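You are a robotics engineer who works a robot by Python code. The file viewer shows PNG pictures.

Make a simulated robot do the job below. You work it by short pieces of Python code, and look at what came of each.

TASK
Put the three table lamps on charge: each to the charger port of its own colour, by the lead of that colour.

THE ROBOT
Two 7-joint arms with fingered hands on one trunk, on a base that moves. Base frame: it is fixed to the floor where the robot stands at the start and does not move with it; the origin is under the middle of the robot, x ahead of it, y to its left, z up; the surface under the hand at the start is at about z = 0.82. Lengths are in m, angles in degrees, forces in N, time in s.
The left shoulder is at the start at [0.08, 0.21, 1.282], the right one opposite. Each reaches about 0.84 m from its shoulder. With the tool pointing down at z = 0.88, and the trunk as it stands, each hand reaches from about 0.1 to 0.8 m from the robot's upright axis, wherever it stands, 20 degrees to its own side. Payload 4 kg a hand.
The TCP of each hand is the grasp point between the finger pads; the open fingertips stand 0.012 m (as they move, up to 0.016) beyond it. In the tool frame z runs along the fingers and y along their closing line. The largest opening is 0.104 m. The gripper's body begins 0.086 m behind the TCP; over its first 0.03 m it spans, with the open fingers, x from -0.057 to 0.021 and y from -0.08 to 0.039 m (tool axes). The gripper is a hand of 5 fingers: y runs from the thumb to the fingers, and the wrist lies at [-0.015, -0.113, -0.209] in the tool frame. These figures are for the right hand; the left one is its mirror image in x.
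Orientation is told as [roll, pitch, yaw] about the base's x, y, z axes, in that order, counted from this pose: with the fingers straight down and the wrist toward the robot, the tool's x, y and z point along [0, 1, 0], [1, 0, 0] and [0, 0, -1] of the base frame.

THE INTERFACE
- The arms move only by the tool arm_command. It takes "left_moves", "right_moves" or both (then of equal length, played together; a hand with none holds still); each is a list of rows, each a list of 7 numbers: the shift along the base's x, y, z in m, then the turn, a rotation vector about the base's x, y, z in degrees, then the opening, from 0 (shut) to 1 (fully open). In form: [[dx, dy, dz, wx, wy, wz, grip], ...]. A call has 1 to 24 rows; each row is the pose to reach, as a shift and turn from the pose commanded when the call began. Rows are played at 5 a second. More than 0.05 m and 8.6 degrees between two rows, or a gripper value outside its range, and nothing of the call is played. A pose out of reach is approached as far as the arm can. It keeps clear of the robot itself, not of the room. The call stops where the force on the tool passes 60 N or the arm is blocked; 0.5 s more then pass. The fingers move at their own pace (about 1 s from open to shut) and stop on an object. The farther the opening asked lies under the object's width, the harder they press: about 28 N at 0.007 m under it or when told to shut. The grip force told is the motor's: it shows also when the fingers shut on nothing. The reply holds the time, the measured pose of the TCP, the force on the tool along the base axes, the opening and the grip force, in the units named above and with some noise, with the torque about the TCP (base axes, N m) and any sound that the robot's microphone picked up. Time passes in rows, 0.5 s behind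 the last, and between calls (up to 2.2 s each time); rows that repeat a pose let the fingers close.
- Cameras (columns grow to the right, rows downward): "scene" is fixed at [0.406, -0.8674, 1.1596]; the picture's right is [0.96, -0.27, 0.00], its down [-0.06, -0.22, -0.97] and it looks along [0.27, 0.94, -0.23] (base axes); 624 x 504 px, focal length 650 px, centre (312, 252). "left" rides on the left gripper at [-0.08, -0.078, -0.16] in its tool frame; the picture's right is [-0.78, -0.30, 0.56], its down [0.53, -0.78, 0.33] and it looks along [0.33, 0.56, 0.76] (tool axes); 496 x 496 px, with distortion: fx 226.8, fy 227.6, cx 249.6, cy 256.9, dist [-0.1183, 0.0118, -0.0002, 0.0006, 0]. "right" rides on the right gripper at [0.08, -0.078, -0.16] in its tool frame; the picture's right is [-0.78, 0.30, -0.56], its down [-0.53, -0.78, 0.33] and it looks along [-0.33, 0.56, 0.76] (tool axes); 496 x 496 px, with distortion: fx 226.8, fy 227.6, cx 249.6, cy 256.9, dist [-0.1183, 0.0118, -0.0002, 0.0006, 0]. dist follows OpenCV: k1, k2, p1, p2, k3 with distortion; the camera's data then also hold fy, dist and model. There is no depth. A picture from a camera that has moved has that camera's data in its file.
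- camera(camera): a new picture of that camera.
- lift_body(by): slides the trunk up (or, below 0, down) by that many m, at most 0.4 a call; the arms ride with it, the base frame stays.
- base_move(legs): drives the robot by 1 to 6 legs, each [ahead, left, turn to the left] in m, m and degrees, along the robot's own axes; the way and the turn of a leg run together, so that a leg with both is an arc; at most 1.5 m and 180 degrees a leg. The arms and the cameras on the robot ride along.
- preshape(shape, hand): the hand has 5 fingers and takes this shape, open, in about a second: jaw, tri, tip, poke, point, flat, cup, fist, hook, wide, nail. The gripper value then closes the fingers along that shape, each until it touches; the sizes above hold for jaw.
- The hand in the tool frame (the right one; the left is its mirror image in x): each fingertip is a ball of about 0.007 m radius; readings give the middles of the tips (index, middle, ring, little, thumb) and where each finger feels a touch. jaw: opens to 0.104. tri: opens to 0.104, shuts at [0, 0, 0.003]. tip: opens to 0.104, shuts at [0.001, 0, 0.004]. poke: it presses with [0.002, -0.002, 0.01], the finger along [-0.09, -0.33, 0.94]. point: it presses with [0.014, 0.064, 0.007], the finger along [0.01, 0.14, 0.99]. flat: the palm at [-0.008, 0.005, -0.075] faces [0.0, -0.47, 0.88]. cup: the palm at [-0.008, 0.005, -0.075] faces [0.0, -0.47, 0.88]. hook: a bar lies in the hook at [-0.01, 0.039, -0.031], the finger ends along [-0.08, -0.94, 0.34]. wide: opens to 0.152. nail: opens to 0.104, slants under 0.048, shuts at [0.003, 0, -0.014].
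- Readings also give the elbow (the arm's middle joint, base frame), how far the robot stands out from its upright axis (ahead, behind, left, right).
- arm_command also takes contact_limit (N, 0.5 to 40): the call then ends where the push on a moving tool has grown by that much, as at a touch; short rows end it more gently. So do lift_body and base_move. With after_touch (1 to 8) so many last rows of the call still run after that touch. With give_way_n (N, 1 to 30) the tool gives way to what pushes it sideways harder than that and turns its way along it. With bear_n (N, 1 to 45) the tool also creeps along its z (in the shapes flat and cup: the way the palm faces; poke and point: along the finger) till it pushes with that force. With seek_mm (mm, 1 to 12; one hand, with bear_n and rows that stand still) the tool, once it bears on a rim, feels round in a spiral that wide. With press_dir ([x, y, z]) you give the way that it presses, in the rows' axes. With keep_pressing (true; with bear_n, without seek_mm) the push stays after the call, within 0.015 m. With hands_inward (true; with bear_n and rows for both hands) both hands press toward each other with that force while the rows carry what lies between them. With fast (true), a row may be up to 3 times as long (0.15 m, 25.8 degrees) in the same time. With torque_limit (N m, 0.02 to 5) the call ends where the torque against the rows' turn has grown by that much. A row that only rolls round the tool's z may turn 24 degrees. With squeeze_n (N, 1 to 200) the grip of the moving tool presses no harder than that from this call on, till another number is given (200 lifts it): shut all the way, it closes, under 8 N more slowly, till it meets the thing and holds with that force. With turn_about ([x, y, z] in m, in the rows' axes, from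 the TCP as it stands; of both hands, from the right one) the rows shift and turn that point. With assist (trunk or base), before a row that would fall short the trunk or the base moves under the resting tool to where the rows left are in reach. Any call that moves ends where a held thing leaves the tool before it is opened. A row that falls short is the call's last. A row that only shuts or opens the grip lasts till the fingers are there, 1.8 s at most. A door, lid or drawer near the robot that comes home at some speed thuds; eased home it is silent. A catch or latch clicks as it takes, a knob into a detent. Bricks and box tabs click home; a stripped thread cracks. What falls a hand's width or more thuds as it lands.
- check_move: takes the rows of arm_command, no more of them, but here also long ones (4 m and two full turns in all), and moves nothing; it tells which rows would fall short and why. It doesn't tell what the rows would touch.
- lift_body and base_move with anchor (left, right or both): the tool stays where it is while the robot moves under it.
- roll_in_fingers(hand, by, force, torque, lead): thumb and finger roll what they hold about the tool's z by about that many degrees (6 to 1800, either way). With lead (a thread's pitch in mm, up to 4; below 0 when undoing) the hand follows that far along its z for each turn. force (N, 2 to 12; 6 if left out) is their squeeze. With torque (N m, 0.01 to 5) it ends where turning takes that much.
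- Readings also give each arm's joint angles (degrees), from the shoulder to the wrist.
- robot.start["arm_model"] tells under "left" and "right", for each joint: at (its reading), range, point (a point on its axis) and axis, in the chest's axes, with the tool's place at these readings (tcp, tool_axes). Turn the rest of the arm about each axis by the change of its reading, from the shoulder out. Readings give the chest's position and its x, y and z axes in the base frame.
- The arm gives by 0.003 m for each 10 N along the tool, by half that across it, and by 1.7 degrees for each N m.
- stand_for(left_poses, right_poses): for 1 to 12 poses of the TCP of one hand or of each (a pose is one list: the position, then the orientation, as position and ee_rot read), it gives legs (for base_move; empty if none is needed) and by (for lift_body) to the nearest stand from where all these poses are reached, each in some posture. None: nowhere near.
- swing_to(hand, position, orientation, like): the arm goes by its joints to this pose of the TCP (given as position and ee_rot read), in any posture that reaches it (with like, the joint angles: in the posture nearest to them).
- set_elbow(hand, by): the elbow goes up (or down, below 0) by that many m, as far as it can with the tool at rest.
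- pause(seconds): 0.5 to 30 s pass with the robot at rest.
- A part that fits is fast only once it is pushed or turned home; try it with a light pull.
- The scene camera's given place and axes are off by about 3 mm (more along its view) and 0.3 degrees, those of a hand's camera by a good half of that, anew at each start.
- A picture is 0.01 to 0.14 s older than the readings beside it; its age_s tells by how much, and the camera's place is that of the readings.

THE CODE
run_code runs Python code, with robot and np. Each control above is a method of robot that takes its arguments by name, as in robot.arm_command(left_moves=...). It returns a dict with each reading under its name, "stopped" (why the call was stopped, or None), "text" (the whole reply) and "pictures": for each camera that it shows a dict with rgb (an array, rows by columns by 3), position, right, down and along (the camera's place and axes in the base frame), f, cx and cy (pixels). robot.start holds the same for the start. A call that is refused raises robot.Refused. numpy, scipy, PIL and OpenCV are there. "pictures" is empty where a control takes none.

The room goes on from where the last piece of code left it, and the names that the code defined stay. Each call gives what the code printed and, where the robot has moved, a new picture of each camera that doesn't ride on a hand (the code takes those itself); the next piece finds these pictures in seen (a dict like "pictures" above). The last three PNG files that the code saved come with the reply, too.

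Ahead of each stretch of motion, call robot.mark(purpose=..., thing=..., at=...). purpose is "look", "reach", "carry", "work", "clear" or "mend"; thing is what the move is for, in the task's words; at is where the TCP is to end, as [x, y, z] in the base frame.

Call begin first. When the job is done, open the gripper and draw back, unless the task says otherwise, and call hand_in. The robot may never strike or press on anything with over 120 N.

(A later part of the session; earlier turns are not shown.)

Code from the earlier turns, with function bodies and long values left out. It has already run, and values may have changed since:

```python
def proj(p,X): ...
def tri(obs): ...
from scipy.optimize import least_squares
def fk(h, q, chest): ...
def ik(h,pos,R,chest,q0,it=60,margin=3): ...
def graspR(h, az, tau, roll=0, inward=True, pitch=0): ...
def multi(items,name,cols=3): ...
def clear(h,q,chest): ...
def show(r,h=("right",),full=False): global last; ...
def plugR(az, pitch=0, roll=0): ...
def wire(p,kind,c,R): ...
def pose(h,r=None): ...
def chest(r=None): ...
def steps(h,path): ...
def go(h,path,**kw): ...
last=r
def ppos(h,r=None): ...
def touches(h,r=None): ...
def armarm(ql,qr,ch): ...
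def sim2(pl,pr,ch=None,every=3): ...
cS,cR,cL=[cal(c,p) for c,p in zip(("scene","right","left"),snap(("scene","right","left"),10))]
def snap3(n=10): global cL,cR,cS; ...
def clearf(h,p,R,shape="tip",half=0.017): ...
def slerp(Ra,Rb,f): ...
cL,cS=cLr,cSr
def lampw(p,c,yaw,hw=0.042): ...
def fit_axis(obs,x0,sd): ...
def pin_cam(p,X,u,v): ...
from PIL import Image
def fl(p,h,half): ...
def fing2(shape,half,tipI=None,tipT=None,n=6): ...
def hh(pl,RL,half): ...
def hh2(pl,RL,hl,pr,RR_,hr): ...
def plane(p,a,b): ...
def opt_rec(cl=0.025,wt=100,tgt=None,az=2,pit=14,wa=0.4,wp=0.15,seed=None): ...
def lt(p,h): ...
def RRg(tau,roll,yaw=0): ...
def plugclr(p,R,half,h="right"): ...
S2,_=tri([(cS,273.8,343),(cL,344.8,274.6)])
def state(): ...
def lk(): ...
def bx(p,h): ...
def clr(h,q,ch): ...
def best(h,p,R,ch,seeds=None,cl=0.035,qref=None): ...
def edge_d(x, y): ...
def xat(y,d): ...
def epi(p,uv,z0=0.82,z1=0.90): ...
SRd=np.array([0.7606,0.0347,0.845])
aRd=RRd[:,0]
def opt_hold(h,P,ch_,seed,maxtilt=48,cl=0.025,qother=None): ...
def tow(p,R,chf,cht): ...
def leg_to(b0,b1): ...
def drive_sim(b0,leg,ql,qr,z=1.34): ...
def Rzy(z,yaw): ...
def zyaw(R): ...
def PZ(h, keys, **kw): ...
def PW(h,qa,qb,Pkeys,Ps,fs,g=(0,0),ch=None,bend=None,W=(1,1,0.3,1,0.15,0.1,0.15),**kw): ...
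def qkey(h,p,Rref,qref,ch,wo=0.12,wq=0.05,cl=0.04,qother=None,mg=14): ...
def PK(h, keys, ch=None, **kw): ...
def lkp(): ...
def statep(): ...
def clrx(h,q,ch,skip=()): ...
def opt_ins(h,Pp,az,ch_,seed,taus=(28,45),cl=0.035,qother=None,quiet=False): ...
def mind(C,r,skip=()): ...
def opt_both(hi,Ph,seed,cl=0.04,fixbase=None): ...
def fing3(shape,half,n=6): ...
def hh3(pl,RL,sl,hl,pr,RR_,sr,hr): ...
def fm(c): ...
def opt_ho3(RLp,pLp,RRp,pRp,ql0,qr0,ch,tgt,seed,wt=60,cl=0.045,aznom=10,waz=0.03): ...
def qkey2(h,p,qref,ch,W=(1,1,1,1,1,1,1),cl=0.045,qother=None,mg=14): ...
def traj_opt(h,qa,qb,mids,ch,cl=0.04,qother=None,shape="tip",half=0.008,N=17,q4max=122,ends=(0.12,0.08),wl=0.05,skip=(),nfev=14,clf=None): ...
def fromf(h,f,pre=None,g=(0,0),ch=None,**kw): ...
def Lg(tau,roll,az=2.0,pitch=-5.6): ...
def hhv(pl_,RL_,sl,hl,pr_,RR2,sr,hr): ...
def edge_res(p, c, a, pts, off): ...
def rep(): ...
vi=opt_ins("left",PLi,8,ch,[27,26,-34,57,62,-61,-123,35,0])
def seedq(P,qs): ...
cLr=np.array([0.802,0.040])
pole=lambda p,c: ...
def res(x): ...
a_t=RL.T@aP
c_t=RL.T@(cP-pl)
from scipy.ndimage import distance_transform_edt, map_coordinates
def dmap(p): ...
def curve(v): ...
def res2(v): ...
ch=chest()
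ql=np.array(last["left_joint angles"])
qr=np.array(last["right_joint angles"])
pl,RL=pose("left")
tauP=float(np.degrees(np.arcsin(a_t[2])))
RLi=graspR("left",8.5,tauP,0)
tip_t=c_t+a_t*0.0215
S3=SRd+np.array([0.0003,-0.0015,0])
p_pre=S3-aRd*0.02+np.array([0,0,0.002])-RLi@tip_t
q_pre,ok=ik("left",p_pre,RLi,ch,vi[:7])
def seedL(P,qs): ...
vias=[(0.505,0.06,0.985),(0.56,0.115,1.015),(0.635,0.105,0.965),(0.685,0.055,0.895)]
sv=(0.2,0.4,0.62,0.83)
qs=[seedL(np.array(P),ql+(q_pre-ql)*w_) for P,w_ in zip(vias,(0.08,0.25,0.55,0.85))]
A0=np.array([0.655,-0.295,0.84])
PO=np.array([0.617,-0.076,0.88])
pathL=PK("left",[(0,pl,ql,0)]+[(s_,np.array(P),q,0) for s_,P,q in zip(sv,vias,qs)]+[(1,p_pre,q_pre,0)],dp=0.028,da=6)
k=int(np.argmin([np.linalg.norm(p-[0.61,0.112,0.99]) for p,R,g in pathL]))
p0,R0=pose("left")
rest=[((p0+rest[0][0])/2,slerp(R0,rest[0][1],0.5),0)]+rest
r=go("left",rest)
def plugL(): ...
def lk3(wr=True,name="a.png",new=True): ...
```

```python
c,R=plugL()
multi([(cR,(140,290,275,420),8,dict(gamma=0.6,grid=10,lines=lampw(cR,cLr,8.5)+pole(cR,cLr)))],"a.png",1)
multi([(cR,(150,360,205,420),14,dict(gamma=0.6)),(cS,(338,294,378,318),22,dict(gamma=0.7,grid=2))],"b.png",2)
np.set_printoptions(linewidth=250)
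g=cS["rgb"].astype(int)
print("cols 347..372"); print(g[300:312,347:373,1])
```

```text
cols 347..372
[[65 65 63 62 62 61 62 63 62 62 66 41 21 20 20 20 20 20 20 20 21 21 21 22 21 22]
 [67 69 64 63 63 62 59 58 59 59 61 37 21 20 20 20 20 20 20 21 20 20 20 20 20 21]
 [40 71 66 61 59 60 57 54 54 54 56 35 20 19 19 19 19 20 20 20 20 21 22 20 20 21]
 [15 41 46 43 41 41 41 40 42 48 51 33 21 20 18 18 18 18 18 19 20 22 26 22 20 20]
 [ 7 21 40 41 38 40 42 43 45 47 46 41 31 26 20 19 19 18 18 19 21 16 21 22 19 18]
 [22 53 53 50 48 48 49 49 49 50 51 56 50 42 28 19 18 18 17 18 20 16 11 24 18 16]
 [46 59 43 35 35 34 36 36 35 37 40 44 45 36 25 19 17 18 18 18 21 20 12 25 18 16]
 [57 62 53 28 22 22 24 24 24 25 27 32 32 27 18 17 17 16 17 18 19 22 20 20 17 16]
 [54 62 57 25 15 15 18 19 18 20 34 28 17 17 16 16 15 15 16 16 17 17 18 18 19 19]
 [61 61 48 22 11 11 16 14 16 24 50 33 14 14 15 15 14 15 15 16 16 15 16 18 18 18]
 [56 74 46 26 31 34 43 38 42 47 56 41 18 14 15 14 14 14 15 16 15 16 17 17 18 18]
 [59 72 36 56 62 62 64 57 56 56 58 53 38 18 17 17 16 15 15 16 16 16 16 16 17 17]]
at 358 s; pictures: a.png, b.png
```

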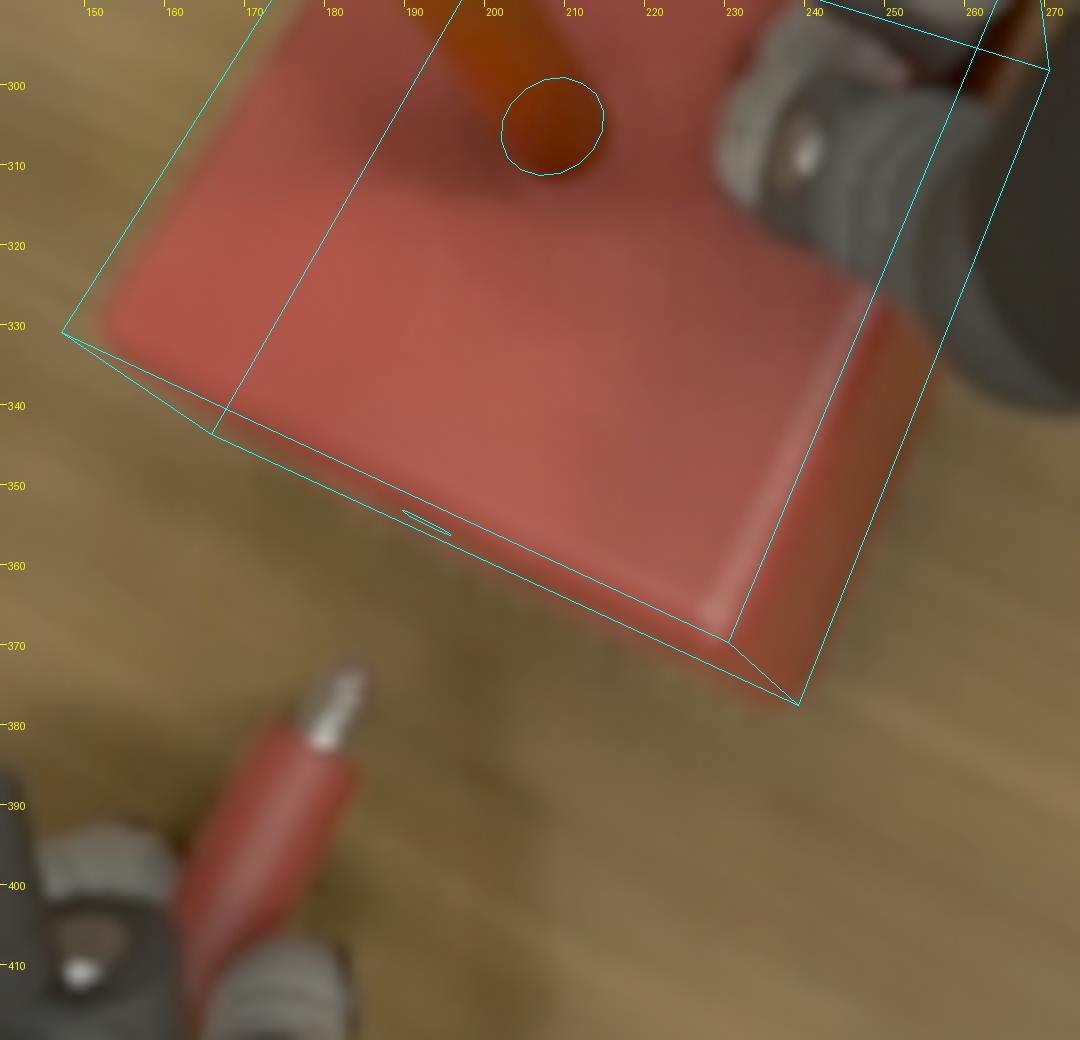

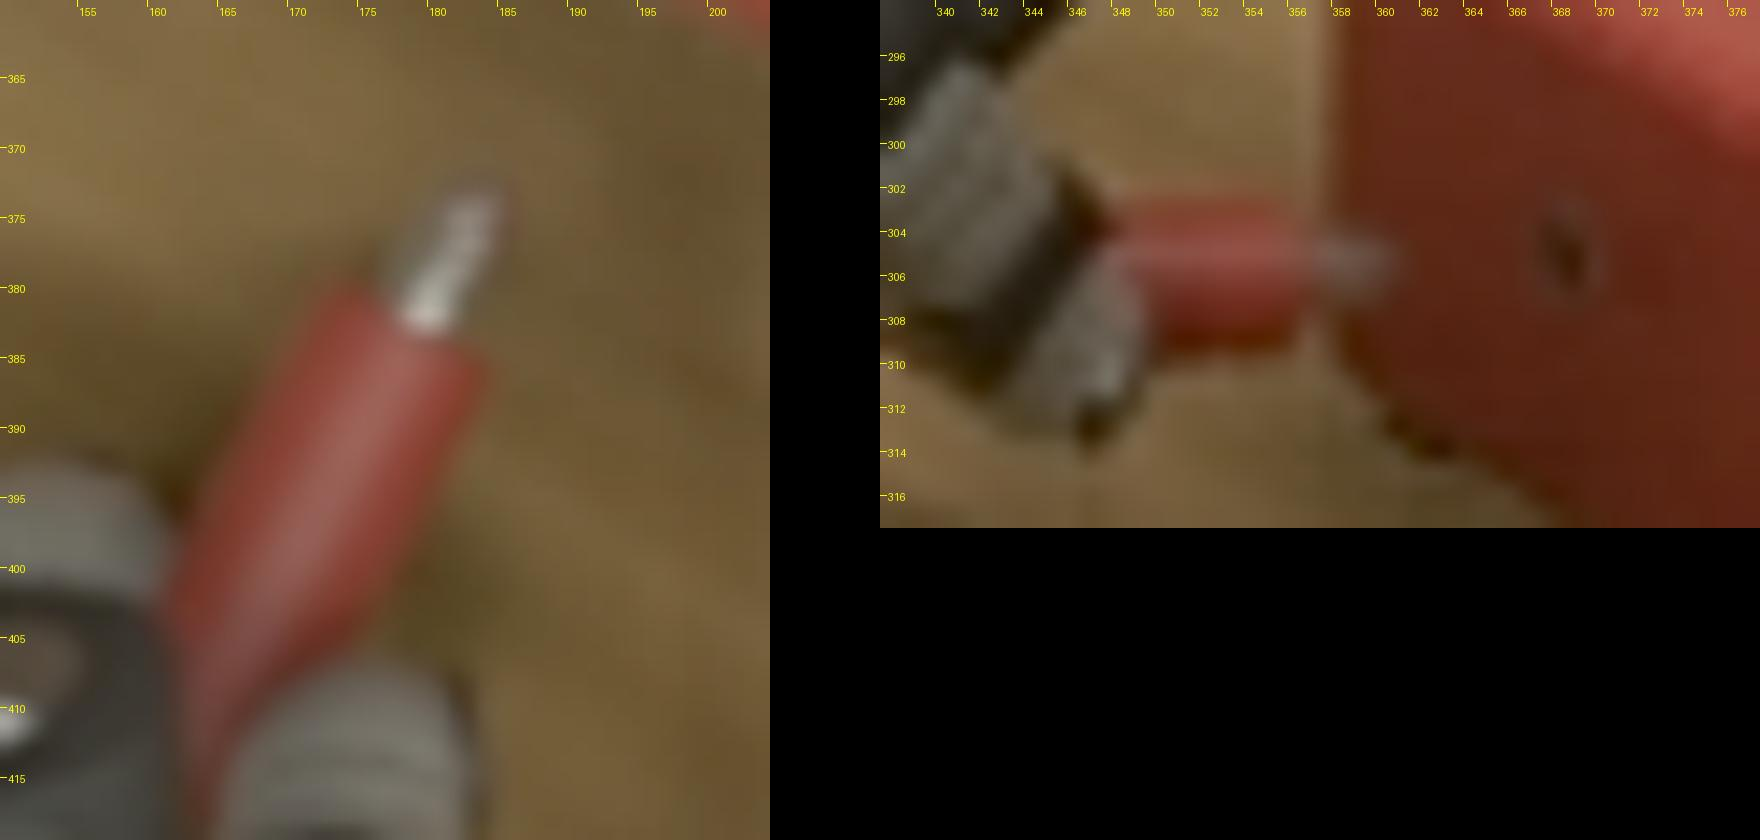

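```python
RRd=plugR(8.5); aRd=RRd[:,0]
S4,e=tri([(cS,368.7,305.1),(cR,193.8,355.4)]); print(S4.round(4),e)
oS=np.array([368.7,305.1])-proj(cS,S4)[0]; oR=np.array([193.8,355.4])-proj(cR,S4)[0]; print(oS,oR)
def fitP(obs,eS,eR,x0=(-18,0,0,8.5,0)):
    def res(x):
        a=plugR(x[3],x[4])[:,0]; c=S4+RRd@x[:3]*1e-3-a*0.0215
        o=[(proj(p,c+a*s)[0]+(oS if p is cS else oR)-[u,v])/(0.35 if p is cS else 0.5) for p,s,u,v in obs]
        return np.r_[np.concatenate(o),np.array(edge_res(cS,c,a,eS,oS))/0.4,np.array(edge_res(cR,c,a,eR,oR))/0.4,(x[3:]-x0[3:])/6]
    s=least_squares(res,np.array(x0,float)); cov=np.linalg.inv(s.jac.T@s.jac); print("tip rel socket (a,w,n mm), az, pitch",s.x.round(1),"sd",np.sqrt(np.diag(cov)).round(1),"res",s.fun.round(1)); return s.x
xf=fitP([(cS,0.0215,360.7,305.4),(cS,0.0135,356.0,305.8),(cS,-0.0205,335.0,307.8),(cR,0.0215,183.5,373.0),(cR,0.0135,179.0,382.1)],[(350,302.5),(355,302.3),(350.5,309.8),(355,309.4)],[(172.7,379.8),(162,399.5),(184.4,386.3),(175,404.5)])
a=plugR(*xf[3:])[:,0]; tipw=S4+RRd@xf[:3]*1e-3
print("tip from pinch",((tipw-ppos("left"))@RRd*1000).round(1),"pinch rel socket",((ppos("left")-S4)@RRd*1000).round(1))
W=lambda p,o:[l+o for l in wire(p,"round",tipw-a*0.0215,plugR(*xf[3:]))+[proj(p,[tipw,tipw+a*0.02])]]
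multi([(cR,(150,345,205,410),12,dict(gamma=0.6,lines=W(cR,oR),pts=[(193.8,355.4)])),(cS,(328,294,378,318),18,dict(gamma=0.7,grid=2,lines=W(cS,oS)))],"b.png",2)
```

```text
[0.7604 0.0325 0.8456] [0.2, 0.2]
[-0.1339 -0.0297] [ 0.2151 -0.1257]
tip rel socket (a,w,n mm), az, pitch [-16.   -0.3   2.    7.2  -1.7] sd [0.2 0.3 0.3 1.1 1. ] res [-2.7 -0.5 -2.5 -0.3  0.3 -0.   1.9 -0.8  1.1 -1.   0.5 -0.8 -0.1  0.3  0.6  0.1 -0.2  0.4 -0.2 -0.3]
tip from pinch [32.1 -2.2 -2.1] pinch rel socket [-48.1   1.8   4.1]
at 358 s; pictures: b.png
```

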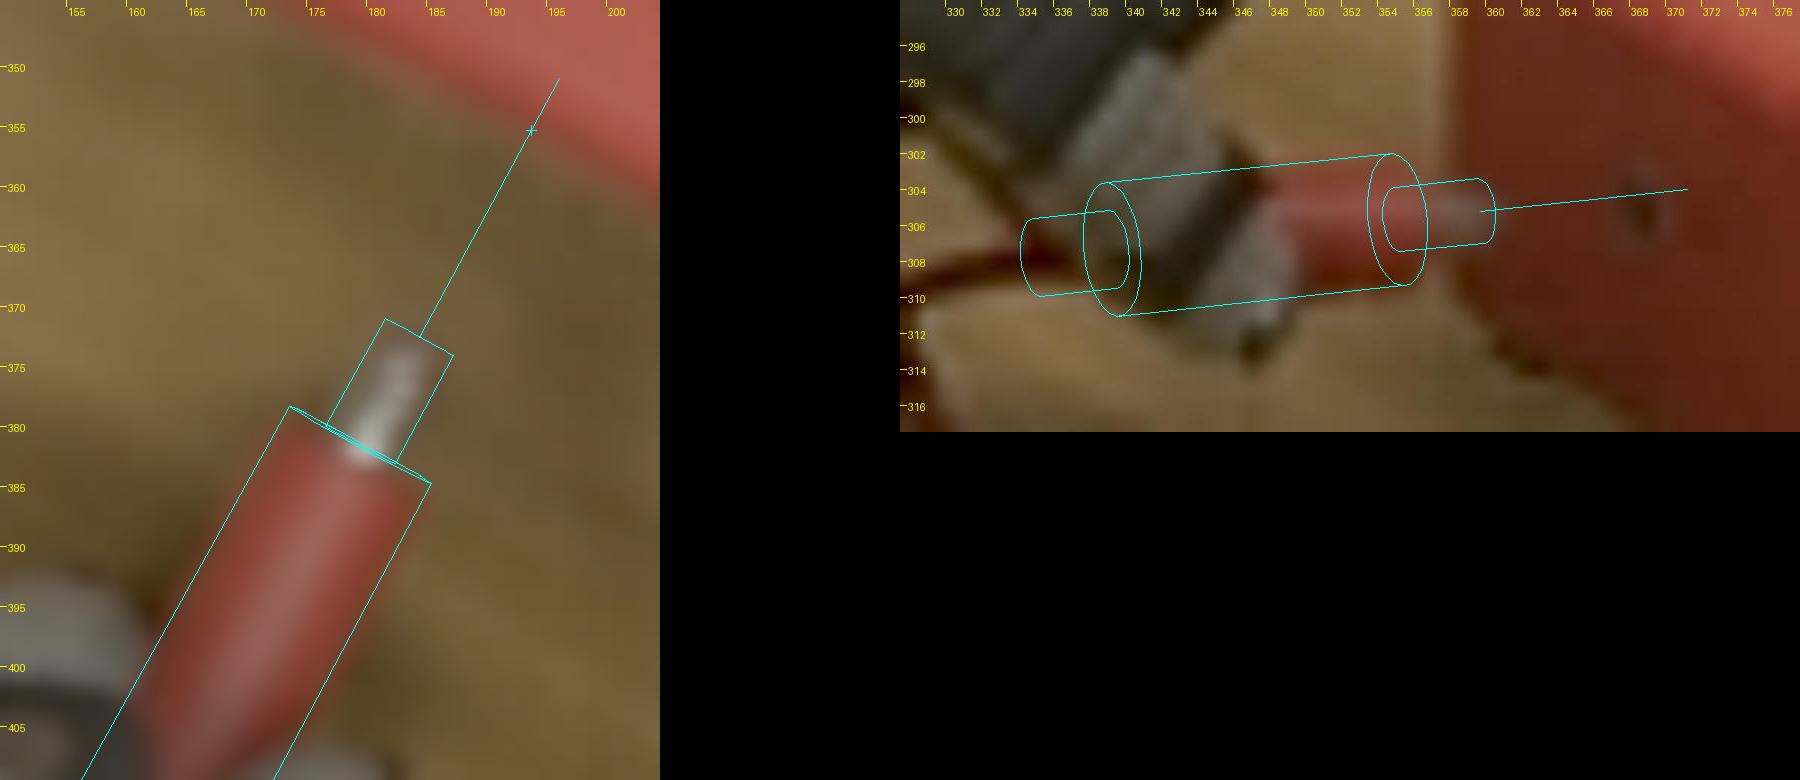

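```python
pl,RL=pose("left")
dR=plugR(8.5,0.3)@plugR(*xf[3:]).T
tip_t=RL.T@(tipw-pl); a_t=RL.T@a
Rn=dR@RL; pn=S4+RRd@np.array([-0.0025,0,0.0001])-Rn@tip_t
path=[(pl+(pn-pl)*s_,slerp(RL,Rn,min(1,s_*1.3)),0) for s_ in (0.3,0.65,0.9,1.0,1.0)]
robot.mark(purpose="work",thing="red lead's round plug into the red lamp",at=[float(x) for x in pn+aRd*0.0105])
r=go("left",path)
def state():
    pp=ppos("left"); F=np.array(last["left_force"])@RRd; T=touches("left"); p,R=pose("left")
    print("  pinch rel socket (mm)",((pp-S4)@RRd*1000).round(1),"rigid tip",((p+R@tip_t-S4)@RRd*1000).round(1),"touch",((T-S4)@RRd*1000).round(1).tolist() if len(T) else None,"F",F.round(1),"w",last["left_width"],"rightF",last["right_force"],"rightpos",last["right_position"])
def lk(name="a.png"):
    snap3()
    multi([(cS,(340,292,380,318),20,dict(gamma=0.6,grid=2)),(cR,(165,340,215,395),12,dict(gamma=0.6,pts=[proj(cR,S4)[0]+oR])),(cL,(230,275,275,320),12,dict(gamma=0.6))],name,3)
state(); lk()
g=cS["rgb"].astype(int); print("cols 355..372"); print(g[299:312,355:373,1])
```

```text
t 359.1 stopped: None
  left pos [0.7246, 0.0291, 0.8486] rot [38.7, 0.2, -80.5] F [-0.5, 0.5, -0.1] T [0.0, -0.01, 0.0] w 0.0063 gf 13.3
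   q [32.2, 19.8, -37.4, 63.8, 61.9, -56.2, -127.8] elbow [0.2964, 0.0543, 1.0538] tips [-0.0013, 0.0105, 0.0038] [0.0001, -0.0104, 0.0021]
  > left_touch: [[-0.0003, 0.006, 0.004], -, -, -, [0.0003, -0.0063, 0.0029]]
  > left joints allow a turn about the tool's z of: [210.0, -70.0]
  pinch rel socket (mm) [-34.5   1.9   0.3] rigid tip [-2.3  0.2 -0.5] touch [[-33.5, -4.1, -0.3], [-33.9, 8.2, 1.0]] F [-0.4  0.6 -0.1] w 0.0063 rightF [-1.8, -3.0, 15.3] rightpos [0.8178, 0.0101, 0.875]
cols 355..372
[[63 65 66 38 19 18 19 18 17 18 19 18 19 18 19 18 17 16]
 [60 60 64 38 18 16 16 17 16 17 16 16 18 17 18 18 18 18]
 [58 58 59 33 15 14 16 16 15 16 17 18 17 17 17 17 19 20]
 [56 55 53 31 16 15 21 22 15 14 16 17 17 17 17 17 18 18]
 [46 52 48 44 40 38 38 37 30 15 17 20 17 19 22 17 16 16]
 [18 40 42 40 41 42 41 43 41 24 34 37 24 17 16 17 15 14]
 [29 52 52 52 49 50 48 47 48 43 52 45 33 15  8 19 16 15]
 [55 50 40 40 37 38 36 34 33 29 32 27 19 15  9 22 16 14]
 [63 56 27 25 24 23 24 22 22 16 16 16 13 22 16 16 15 14]
 [60 71 31 16 15 14 16 15 15 13 11 12 12 14 14 13 13 14]
 [62 65 33 10  8  9  9  8  8 11 10 12 11 12 12 12 13 14]
 [58 50 26 16 10  7  9 10  9 10 10 12 12 12 12 12 13 15]
 [52 48 30 40 30 14 12 12 12 12 11 11 11 13 13 13 14 15]]
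at 359 s; pictures: scene
```

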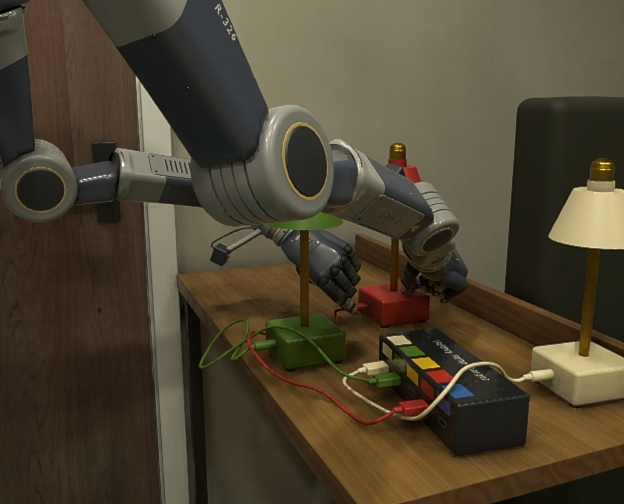

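```python
lk("c.png")
import os; print(os.getcwd(),os.listdir("."))
```

```text
/workdir/runs/start0 ['now.json', '.link', 'left0.png', 'r.png', '.new', '_t.jpg', 'a.png', '.mark', 'c.png', 's.png', '.shown', 'right0.png', 'l.png', 'scene0.png', 'printed.txt', 'f_r.jpg', 'pics', 'f_l.jpg', 'f_s.jpg', 'b.png']
at 359 s; pictures: none, as the robot has not moved
```

View /workdir/runs/start0/c.png

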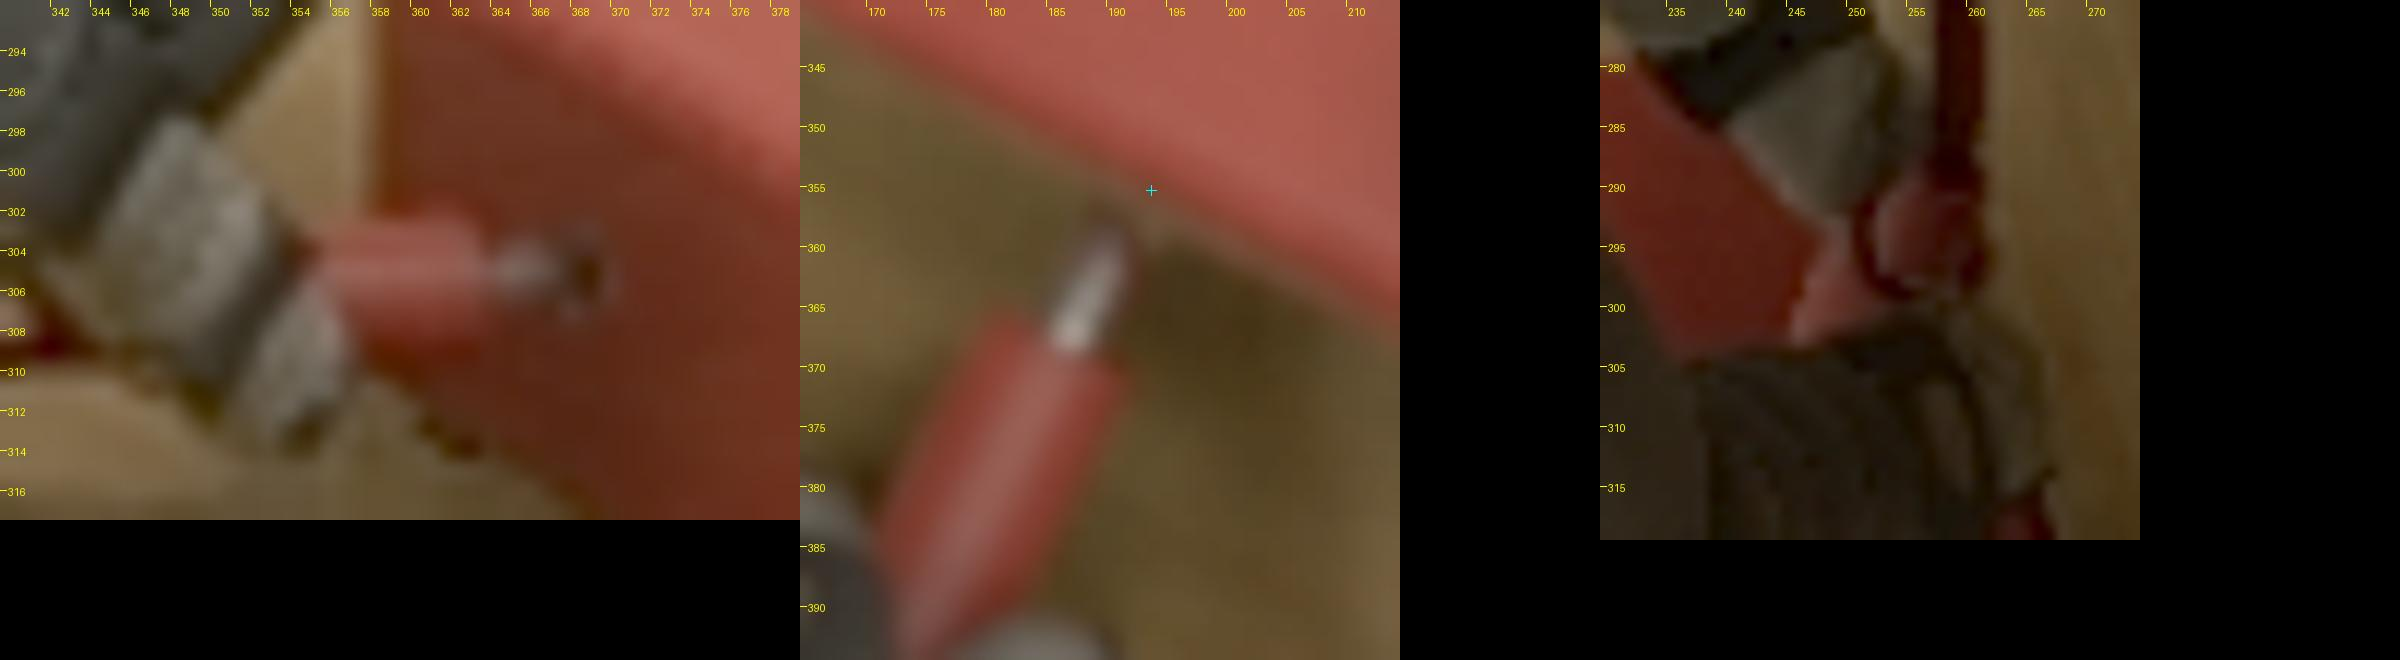

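```python
def lk(name="a.png"):
    snap3()
    multi([(cS,(340,292,380,318),16,dict(gamma=0.6,grid=2)),(cR,(165,340,215,395),10,dict(gamma=0.6,pts=[proj(cR,S4)[0]+oR])),(cL,(230,275,275,320),11,dict(gamma=0.6))],name,3)
xf=fitP([(cS,0.0215,366.7,305.1),(cS,0.0135,362.4,305.6),(cS,-0.0205,341.8,308.6),(cR,0.0215,191.2,358.7),(cR,0.0135,186.6,368.0)],[(357,302.7),(361,302.2),(358,309.6),(362,309.1)],[(180.6,365.5),(170.8,382),(192.2,371.8),(183.5,388.5)],x0=(-3,0,0,8.5,0))
a=cR["rgb"].astype(float)
# profile along the front face in the right camera
ws=np.arange(-12,12.1,1.0)
for dz in (0,):
    uv=proj(cR,[S4+RRd[:,1]*w*1e-3+[0,0,dz] for w in ws])+oR
    for dv in (0,1,2): print(dv,np.round(map_coordinates(a[...,0]-a[...,1],[uv[:,1]+dv,uv[:,0]-dv*0.45],order=1)).astype(int))
```

```text
tip rel socket (a,w,n mm), az, pitch [-3.6 -0.   0.8  5.9  1. ] sd [0.2 0.3 0.3 1.2 1.1] res [-0.1 -0.6 -1.1 -0.1  0.5 -0.4  0.6  0.7  0.4 -0.6 -0.2 -0.5 -0.7 -0.3  0.2  1.4  0.8  1.3 -0.4  0.2]
0 [54 54 53 53 53 52 51 50 49 49 47 47 46 45 45 44 44 44 44 44 45 46 45 46 45]
1 [40 40 39 40 39 39 37 36 35 34 33 33 33 32 31 31 31 31 31 31 32 33 33 33 32]
2 [29 28 29 29 29 28 27 26 25 24 24 25 24 23 23 21 22 22 22 23 23 23 23 24 23]
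at 359 s; pictures: none, as the robot has not moved
```

```python
def push(da,dw=0,dn=0,n=3,hold=0,**kw):
    d=RRd@np.array([da,dw,dn])*1e-3
    rows=[[*map(float,d*(i+1)/n),0,0,0,0] for i in range(n)]+[[*map(float,d),0,0,0,0]]*hold
    r=robot.arm_command(left_moves=rows,**kw); show(r,("left",)); state(); return r
pl,RL=pose("left"); tip_t=RL.T@(S4+RRd@np.array([-3.2,0.1,0.4])*1e-3-pl)
d=RRd@np.array([0,-0.2,-0.3])*1e-3
rows=[[*map(float,d+aRd*k_*1e-3),0,0,0,0] for k_ in (1.5,3,4.5,6,7.5,9)]
r=robot.arm_command(left_moves=rows,contact_limit=4); show(r,("left",)); state(); lk()
```

```text
t 360.9 stopped: stopped in row 6 (left hand): the force on the tool changed by as much as was asked; the commanded pose now lies on the row's line, as far along as the tool got
  left pos [0.7292, 0.0289, 0.8482] rot [38.8, 0.2, -80.5] F [-0.3, -0.9, -0.5] T [-0.04, 0.0, -0.02] w 0.0068 gf 13.1
   q [31.1, 20.9, -37.2, 62.3, 62.7, -55.4, -127.8] elbow [0.3026, 0.0557, 1.0571] tips [-0.0013, 0.0105, 0.0038] [0.0001, -0.0104, 0.0021]
  > left_touch: [[-0.0013, 0.0059, 0.0041], -, -, -, [-0.0004, -0.0057, 0.0031]]
  > left joints allow a turn about the tool's z of: [210.0, -70.0]
  > stopped in row 6 (left hand): the force on the tool changed by as much as was asked; the commanded pose now lies on the row's line, as far along as the tool got
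  pinch rel socket (mm) [-30.    1.   -0.1] rigid tip [ 1.3 -0.8  0.1] touch [[-29.7, -4.8, -1.4], [-29.8, 6.7, -0.0]] F [-0.4 -0.8 -0.5] w 0.0068 rightF [-1.9, -3.3, 14.6] rightpos [0.8178, 0.0101, 0.875]
at 361 s; pictures: scene, a.png
```

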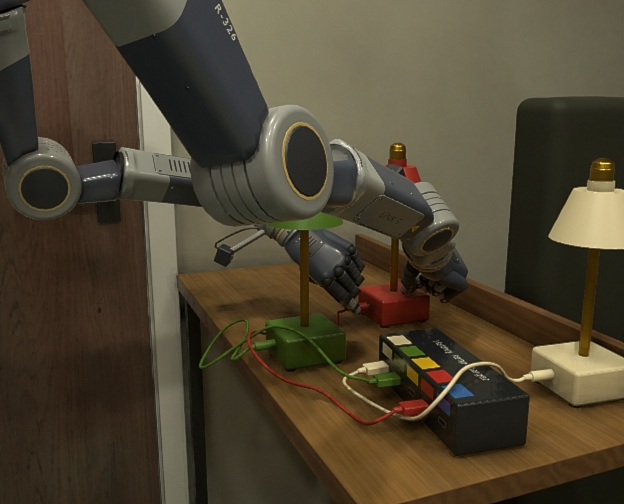

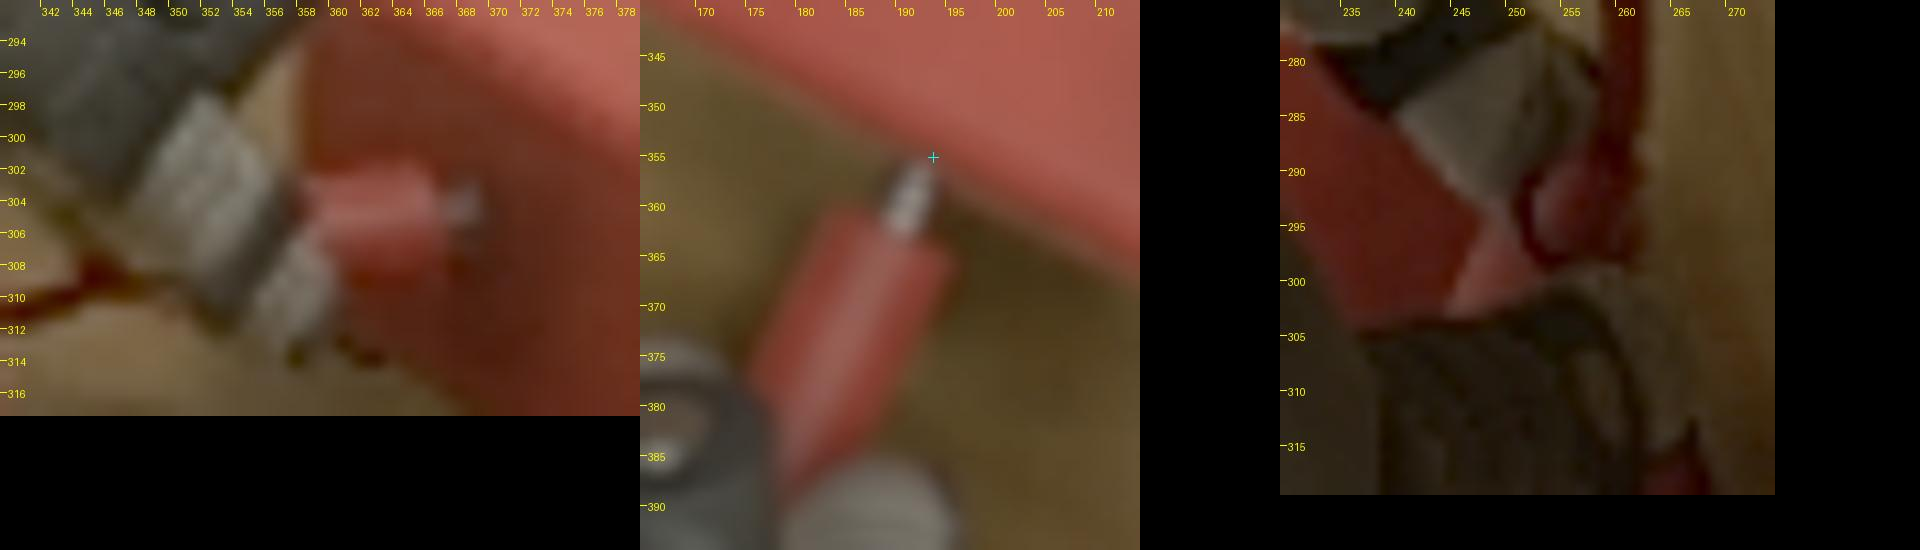

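```python
multi([(cS,(340,294,376,316),24,dict(gamma=0.6,grid=2)),(cR,(170,345,210,390),18,dict(gamma=0.6,grid=2,pts=[proj(cR,S4)[0]+oR]))],"a.png",2)
g=cS["rgb"].astype(int); print("cols 357..372"); print(g[299:312,357:373,0]); print(g[299:312,357:373,2])
```

```text
cols 357..372
[[ 85  64  51  53  56  56  56  55  57  57  58  55  56  57  58  61]
 [ 84  64  50  53  54  54  53  53  55  54  54  53  54  55  57  59]
 [ 77  61  50  53  55  56  57  57  59  56  54  52  52  53  55  59]
 [ 62  57  55  58  63  71  76  77  81  68  53  48  46  47  53  56]
 [ 42  50  78  88  96  97  97  97  98  90  56  46  47  41  47  50]
 [ 30  38  67  96 102 102 103 105 107 103  73  61  53  37  41  47]
 [ 26  31  66 102 109 108 107 104 100  94  76  64  49  36  39  45]
 [ 22  45  85  89  91  91  89  86  84  79  66  44  32  33  37  42]
 [ 32  75  82  70  71  72  72  74  71  66  58  41  35  34  37  42]
 [ 45  71  85  75  59  59  60  62  60  55  48  34  31  33  35  39]
 [ 68  64  70  67  48  45  48  48  47  46  45  34  32  32  37  39]
 [ 61  68  70  54  43  43  44  44  42  42  39  35  33  34  37  39]
 [ 54  65  57  40  35  39  41  40  40  40  37  34  34  33  37  39]]
[[37 16  3  5  8  8  8  7  8  8  9  8  9  9  8  8]
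 [38 17  3  5  6  6  5  5  6  6  6  6  7  8  9  9]
 [37 17  2  3  4  5  4  4  6  4  6  6  8  7  8 11]
 [30 16  6  3  4 10 15 14 19 11  4  6  6  6  8  9]
 [19 16 28 26 28 28 27 27 30 29  8 10 14  5  7  7]
 [12  8 20 34 33 31 32 35 38 41 25 28 26  6  5  7]
 [11  5 22 44 44 42 41 37 34 34 28 32 23  8  5  6]
 [ 7 20 44 36 31 28 25 23 20 19 17  9  6  5  4  5]
 [17 52 46 23 16 14 12 13 11 10 11  6  7  4  4  6]
 [29 50 56 36 12  6  6  8  6  5  4  0  2  3  3  5]
 [50 44 48 37  9  0  1  2  1  4  6  1  2  2  5  4]
 [42 49 50 31 12  4  3  3  3  4  4  3  3  3  4  4]
 [33 46 40 19  6  5  4  3  4  4  3  3  3  3  4  4]]
at 361 s; pictures: a.png
```

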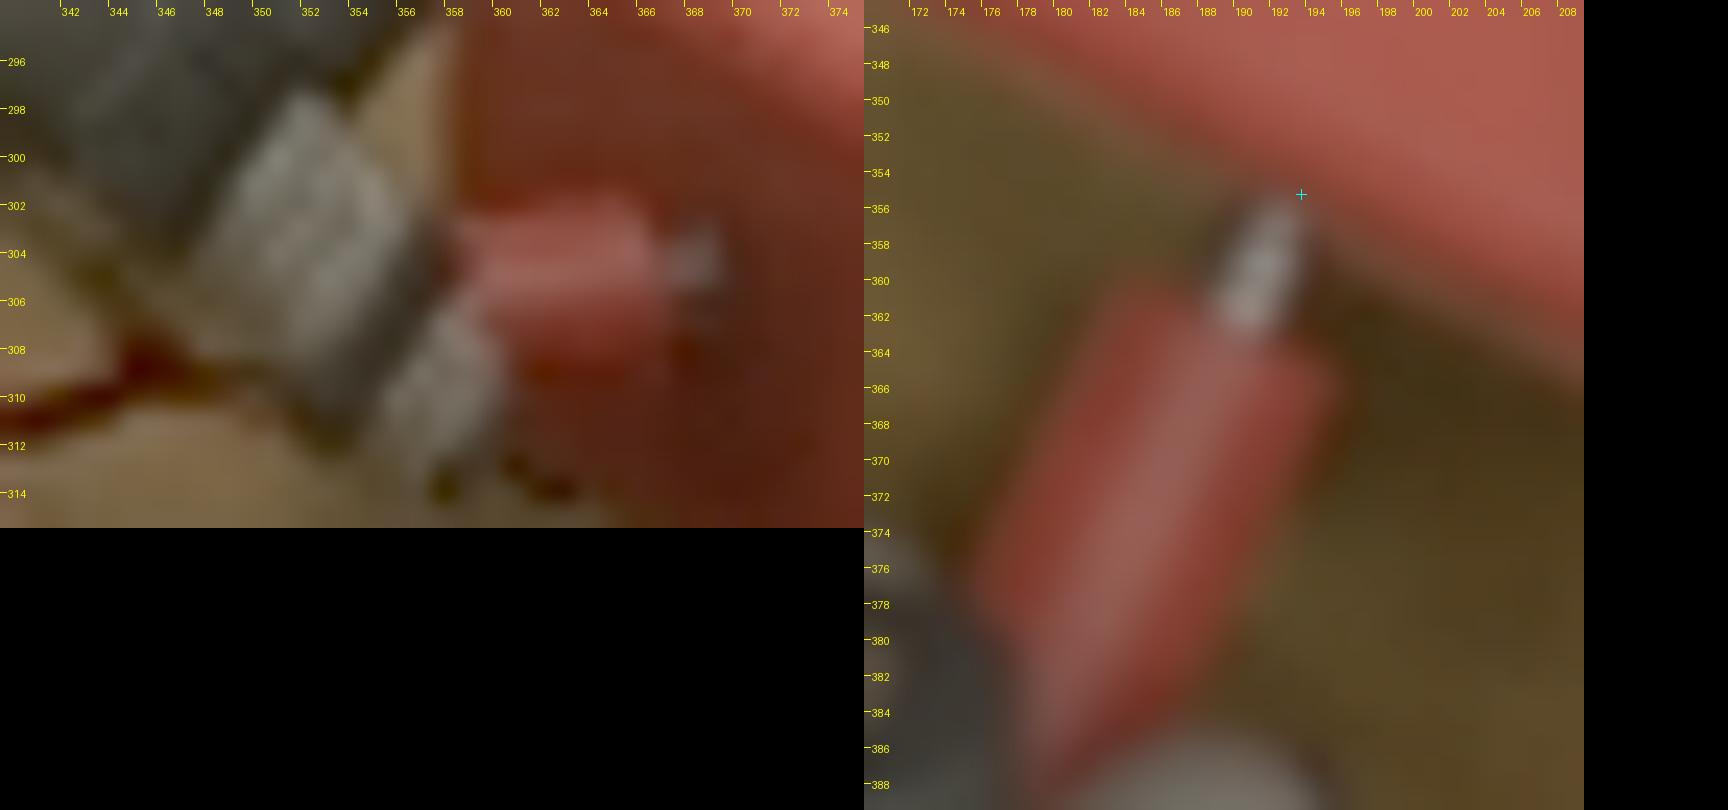

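```python
xf=fitP([(cS,0.0135,365.4,305.0),(cS,-0.0205,344.8,309.1),(cR,0.0135,190.2,362.7)],[(360,302.4),(365,301.6),(362,309.2),(366,308.6)],[(183.6,360.3),(175.3,375.7),(196.2,366.3),(187.7,383)],x0=(1,0,0,8.5,0))
r=push(3.5,0,2.0,n=3,hold=1); lk()
```

```text
tip rel socket (a,w,n mm), az, pitch [ 1.1 -1.2  1.7  5.3  3.8] sd [0.3 0.4 0.4 1.4 1.2] res [-0.9  0.2  0.7 -0.4  0.2 -0.   0.1 -0.6 -0.6  0.2  1.7  1.5  1.3  1.8 -0.5  0.6]
t 361.8 stopped: None
  left pos [0.7301, 0.0285, 0.8486] rot [38.5, 0.1, -80.6] F [-5.1, -2.4, 0.8] T [0.02, 0.01, -0.03] w 0.0068 gf 12.9
   q [30.9, 21.4, -37.2, 62.0, 62.8, -55.7, -127.5] elbow [0.3038, 0.0589, 1.0554] tips [-0.0013, 0.0105, 0.0038] [-0.0017, -0.0103, 0.0028]
  > left_touch: [[-0.0014, 0.006, 0.0037], -, -, -, [-0.001, -0.0058, 0.0029]]
  > left joints allow a turn about the tool's z of: [210.0, -70.0]
  pinch rel socket (mm) [-29.6   0.4  -0.5] rigid tip [ 2.1 -1.4  0.3] touch [[-29.2, -5.5, -0.8], [-29.6, 6.3, 0.1]] F [-5.4 -1.6  0.8] w 0.0068 rightF [1.1, -2.0, 13.5] rightpos [0.8176, 0.0101, 0.875]
at 362 s; pictures: scene, a.png
```

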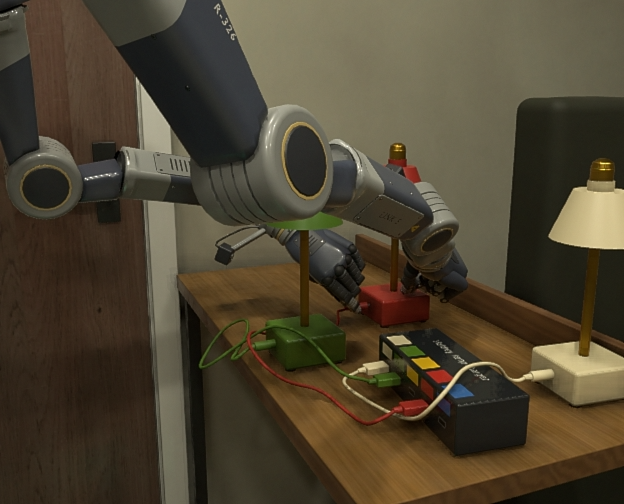

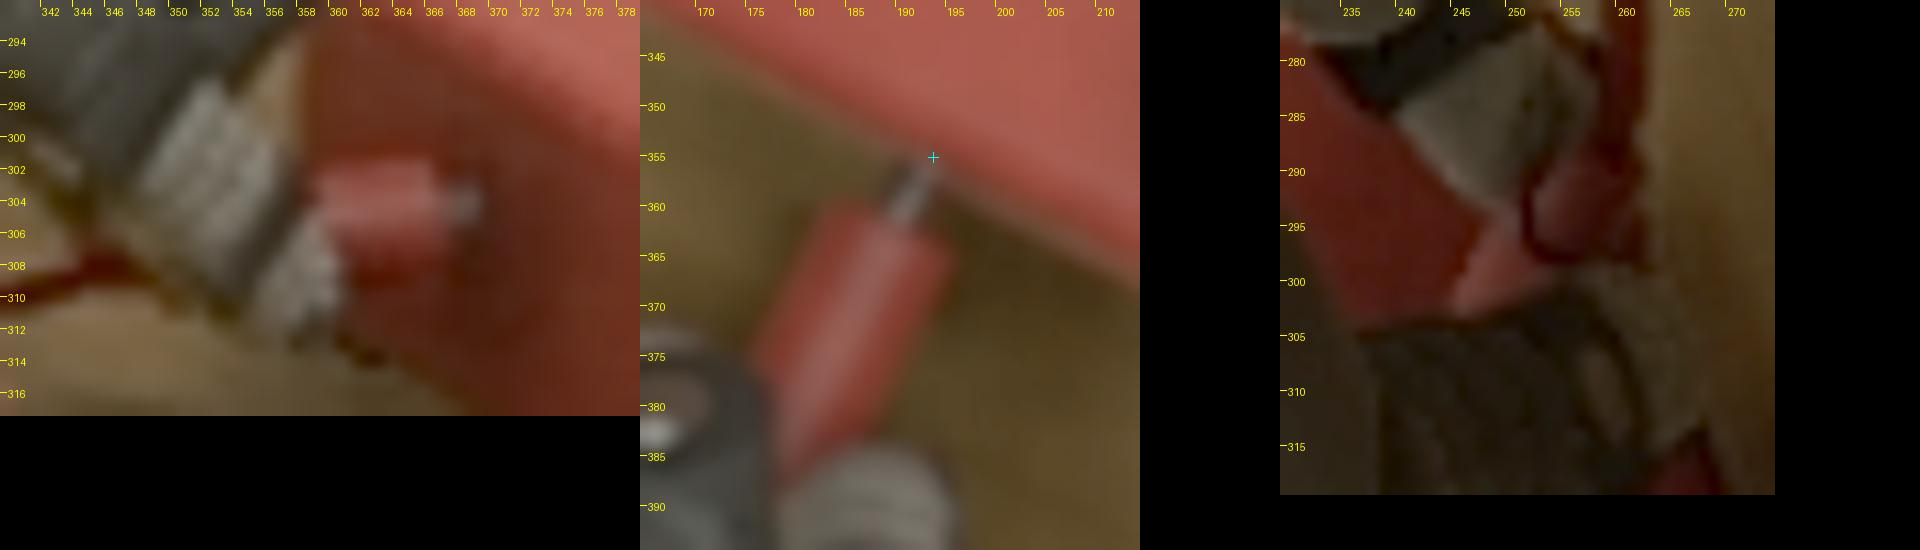

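```python
r=push(1.2,-1.3,-0.2,n=2,hold=2); lk()
g=cS["rgb"].astype(int); print("cols 357..372"); print(g[299:312,357:373,2])
```

```text
t 362.7 stopped: None
  left pos [0.7317, 0.0276, 0.848] rot [38.4, 0.1, -80.6] F [-5.9, -0.6, 0.5] T [0.0, 0.04, 0.0] w 0.0068 gf 13.3
   q [30.5, 21.6, -37.2, 61.7, 62.8, -55.4, -127.2] elbow [0.3041, 0.057, 1.0584] tips [-0.0013, 0.0105, 0.0038] [-0.0017, -0.0103, 0.0028]
  > left_touch: [[-0.0011, 0.0064, 0.0036], -, -, -, [-0.0009, -0.0062, 0.0029]]
  > left joints allow a turn about the tool's z of: [210.0, -70.0]
  pinch rel socket (mm) [-28.2  -0.7  -1.1] rigid tip [ 3.6 -2.5 -0.4] touch [[-27.6, -7.0, -1.1], [-28.1, 5.6, -0.4]] F [-5.9  0.3  0.5] w 0.0068 rightF [-0.2, -1.9, 13.6] rightpos [0.8176, 0.0101, 0.8751]
cols 357..372
[[35 15  5  5  7  6  6  7  8  8  8  7  8  8  6  7]
 [47 19  5  6  6  6  5  4  6  6  5  5  6  6  8  8]
 [59 24  7  5  3  4  5  2  5  9  5  6  6  6  8  9]
 [68 39 15  6  6 10 14 14 20 32 10  3  4  3  6  7]
 [58 30 13 16 30 27 26 25 26 30 20 10 11  3  3  6]
 [45 18  7  8 31 32 31 32 35 37 35 29 29  9  2  6]
 [27 10  6 20 40 40 36 33 33 30 30 27 24 13  6  6]
 [16  8 17 42 34 25 23 20 21 20 20 13  6  1  4  5]
 [10 12 37 48 41 15 12 10 10 10 12  8  3  1  4  5]
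 [10 29 47 46 59 20  4  4  3  5  5  2  2  3  3  5]
 [12 41 41 46 52 22  1  0  0  1  4  2  2  2  2  4]
 [22 37 47 48 41 16  5  5  5  5  3  2  3  3  4  4]
 [26 28 43 49 32 10  6  4  4  5  3  2  3  3  5  4]]
at 363 s; pictures: scene, a.png
```

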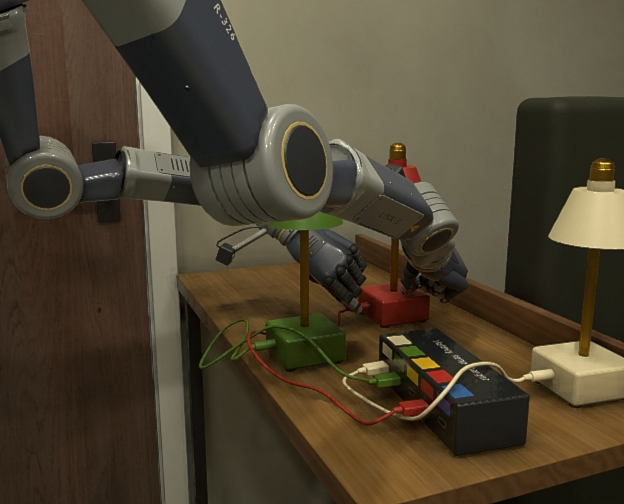

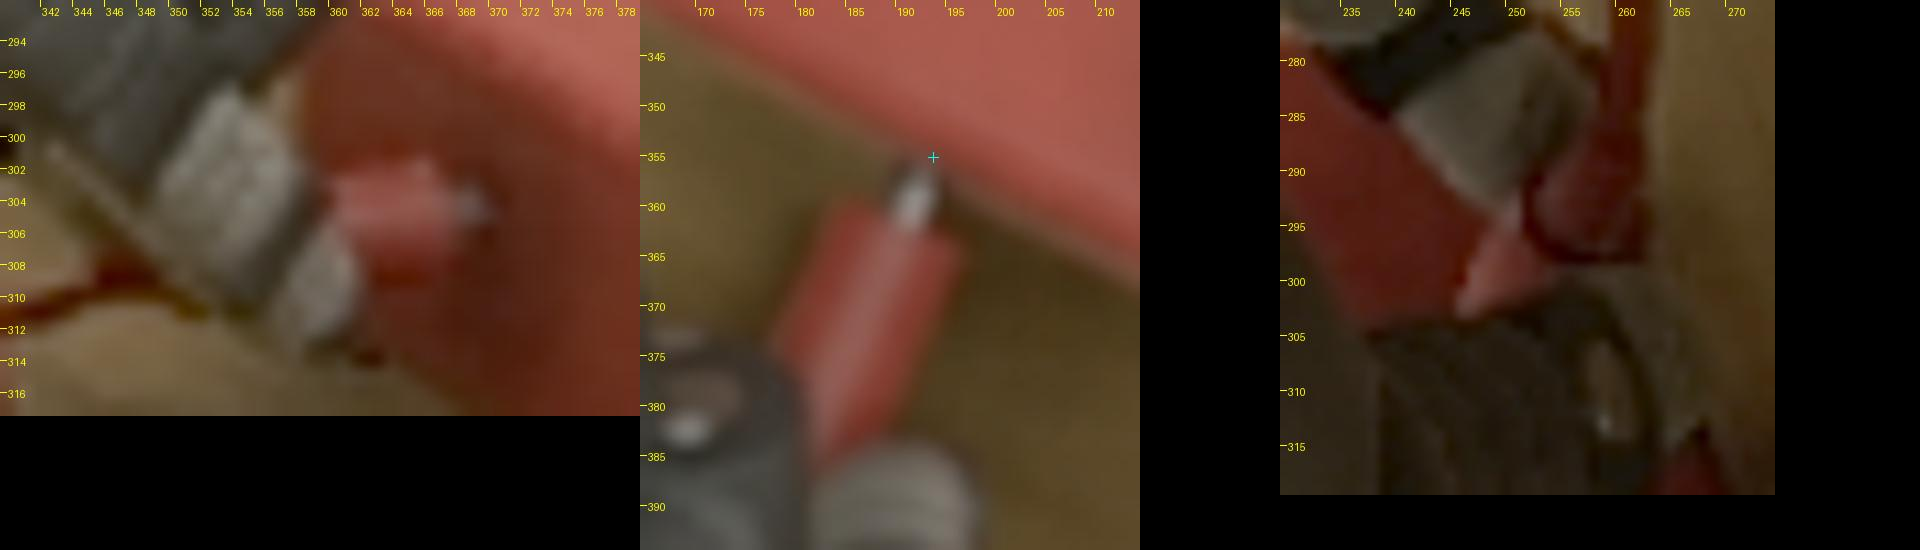

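```python
multi([(cS,(340,294,376,316),24,dict(gamma=0.6,grid=2)),(cR,(170,345,210,390),18,dict(gamma=0.6,grid=2,pts=[proj(cR,S4)[0]+oR]))],"a.png",2)
xf=fitP([(cS,0.0135,366.0,305.0),(cS,-0.0205,346.2,309.0),(cR,0.0135,190.9,362.0)],[(361,302.4),(365.5,301.6),(363,309.2),(366.5,308.6)],[(184.4,359.4),(177.3,373.7),(196.8,365.3),(189.5,382)],x0=(1,0,0,8.5,0))
# the seated green plug, for comparison of the gap and height
print(S2,proj(cS,S2))
multi([(cS,(240,333,285,358),20,dict(gamma=0.6,grid=2,pts=proj(cS,S2)))],"b.png",1)
```

```text
tip rel socket (a,w,n mm), az, pitch [ 2.1 -0.7  1.4  9.3  2.4] sd [0.3 0.4 0.4 1.4 1.2] res [-1.1  0.3  0.1 -0.2  0.2 -0.6 -0.2 -0.5 -0.3  0.1  1.5  2.   1.1  1.8  0.1  0.4]
[ 0.5825 -0.0841  0.8455] [[273.503  343.1928]]
at 363 s; pictures: a.png, b.png
```

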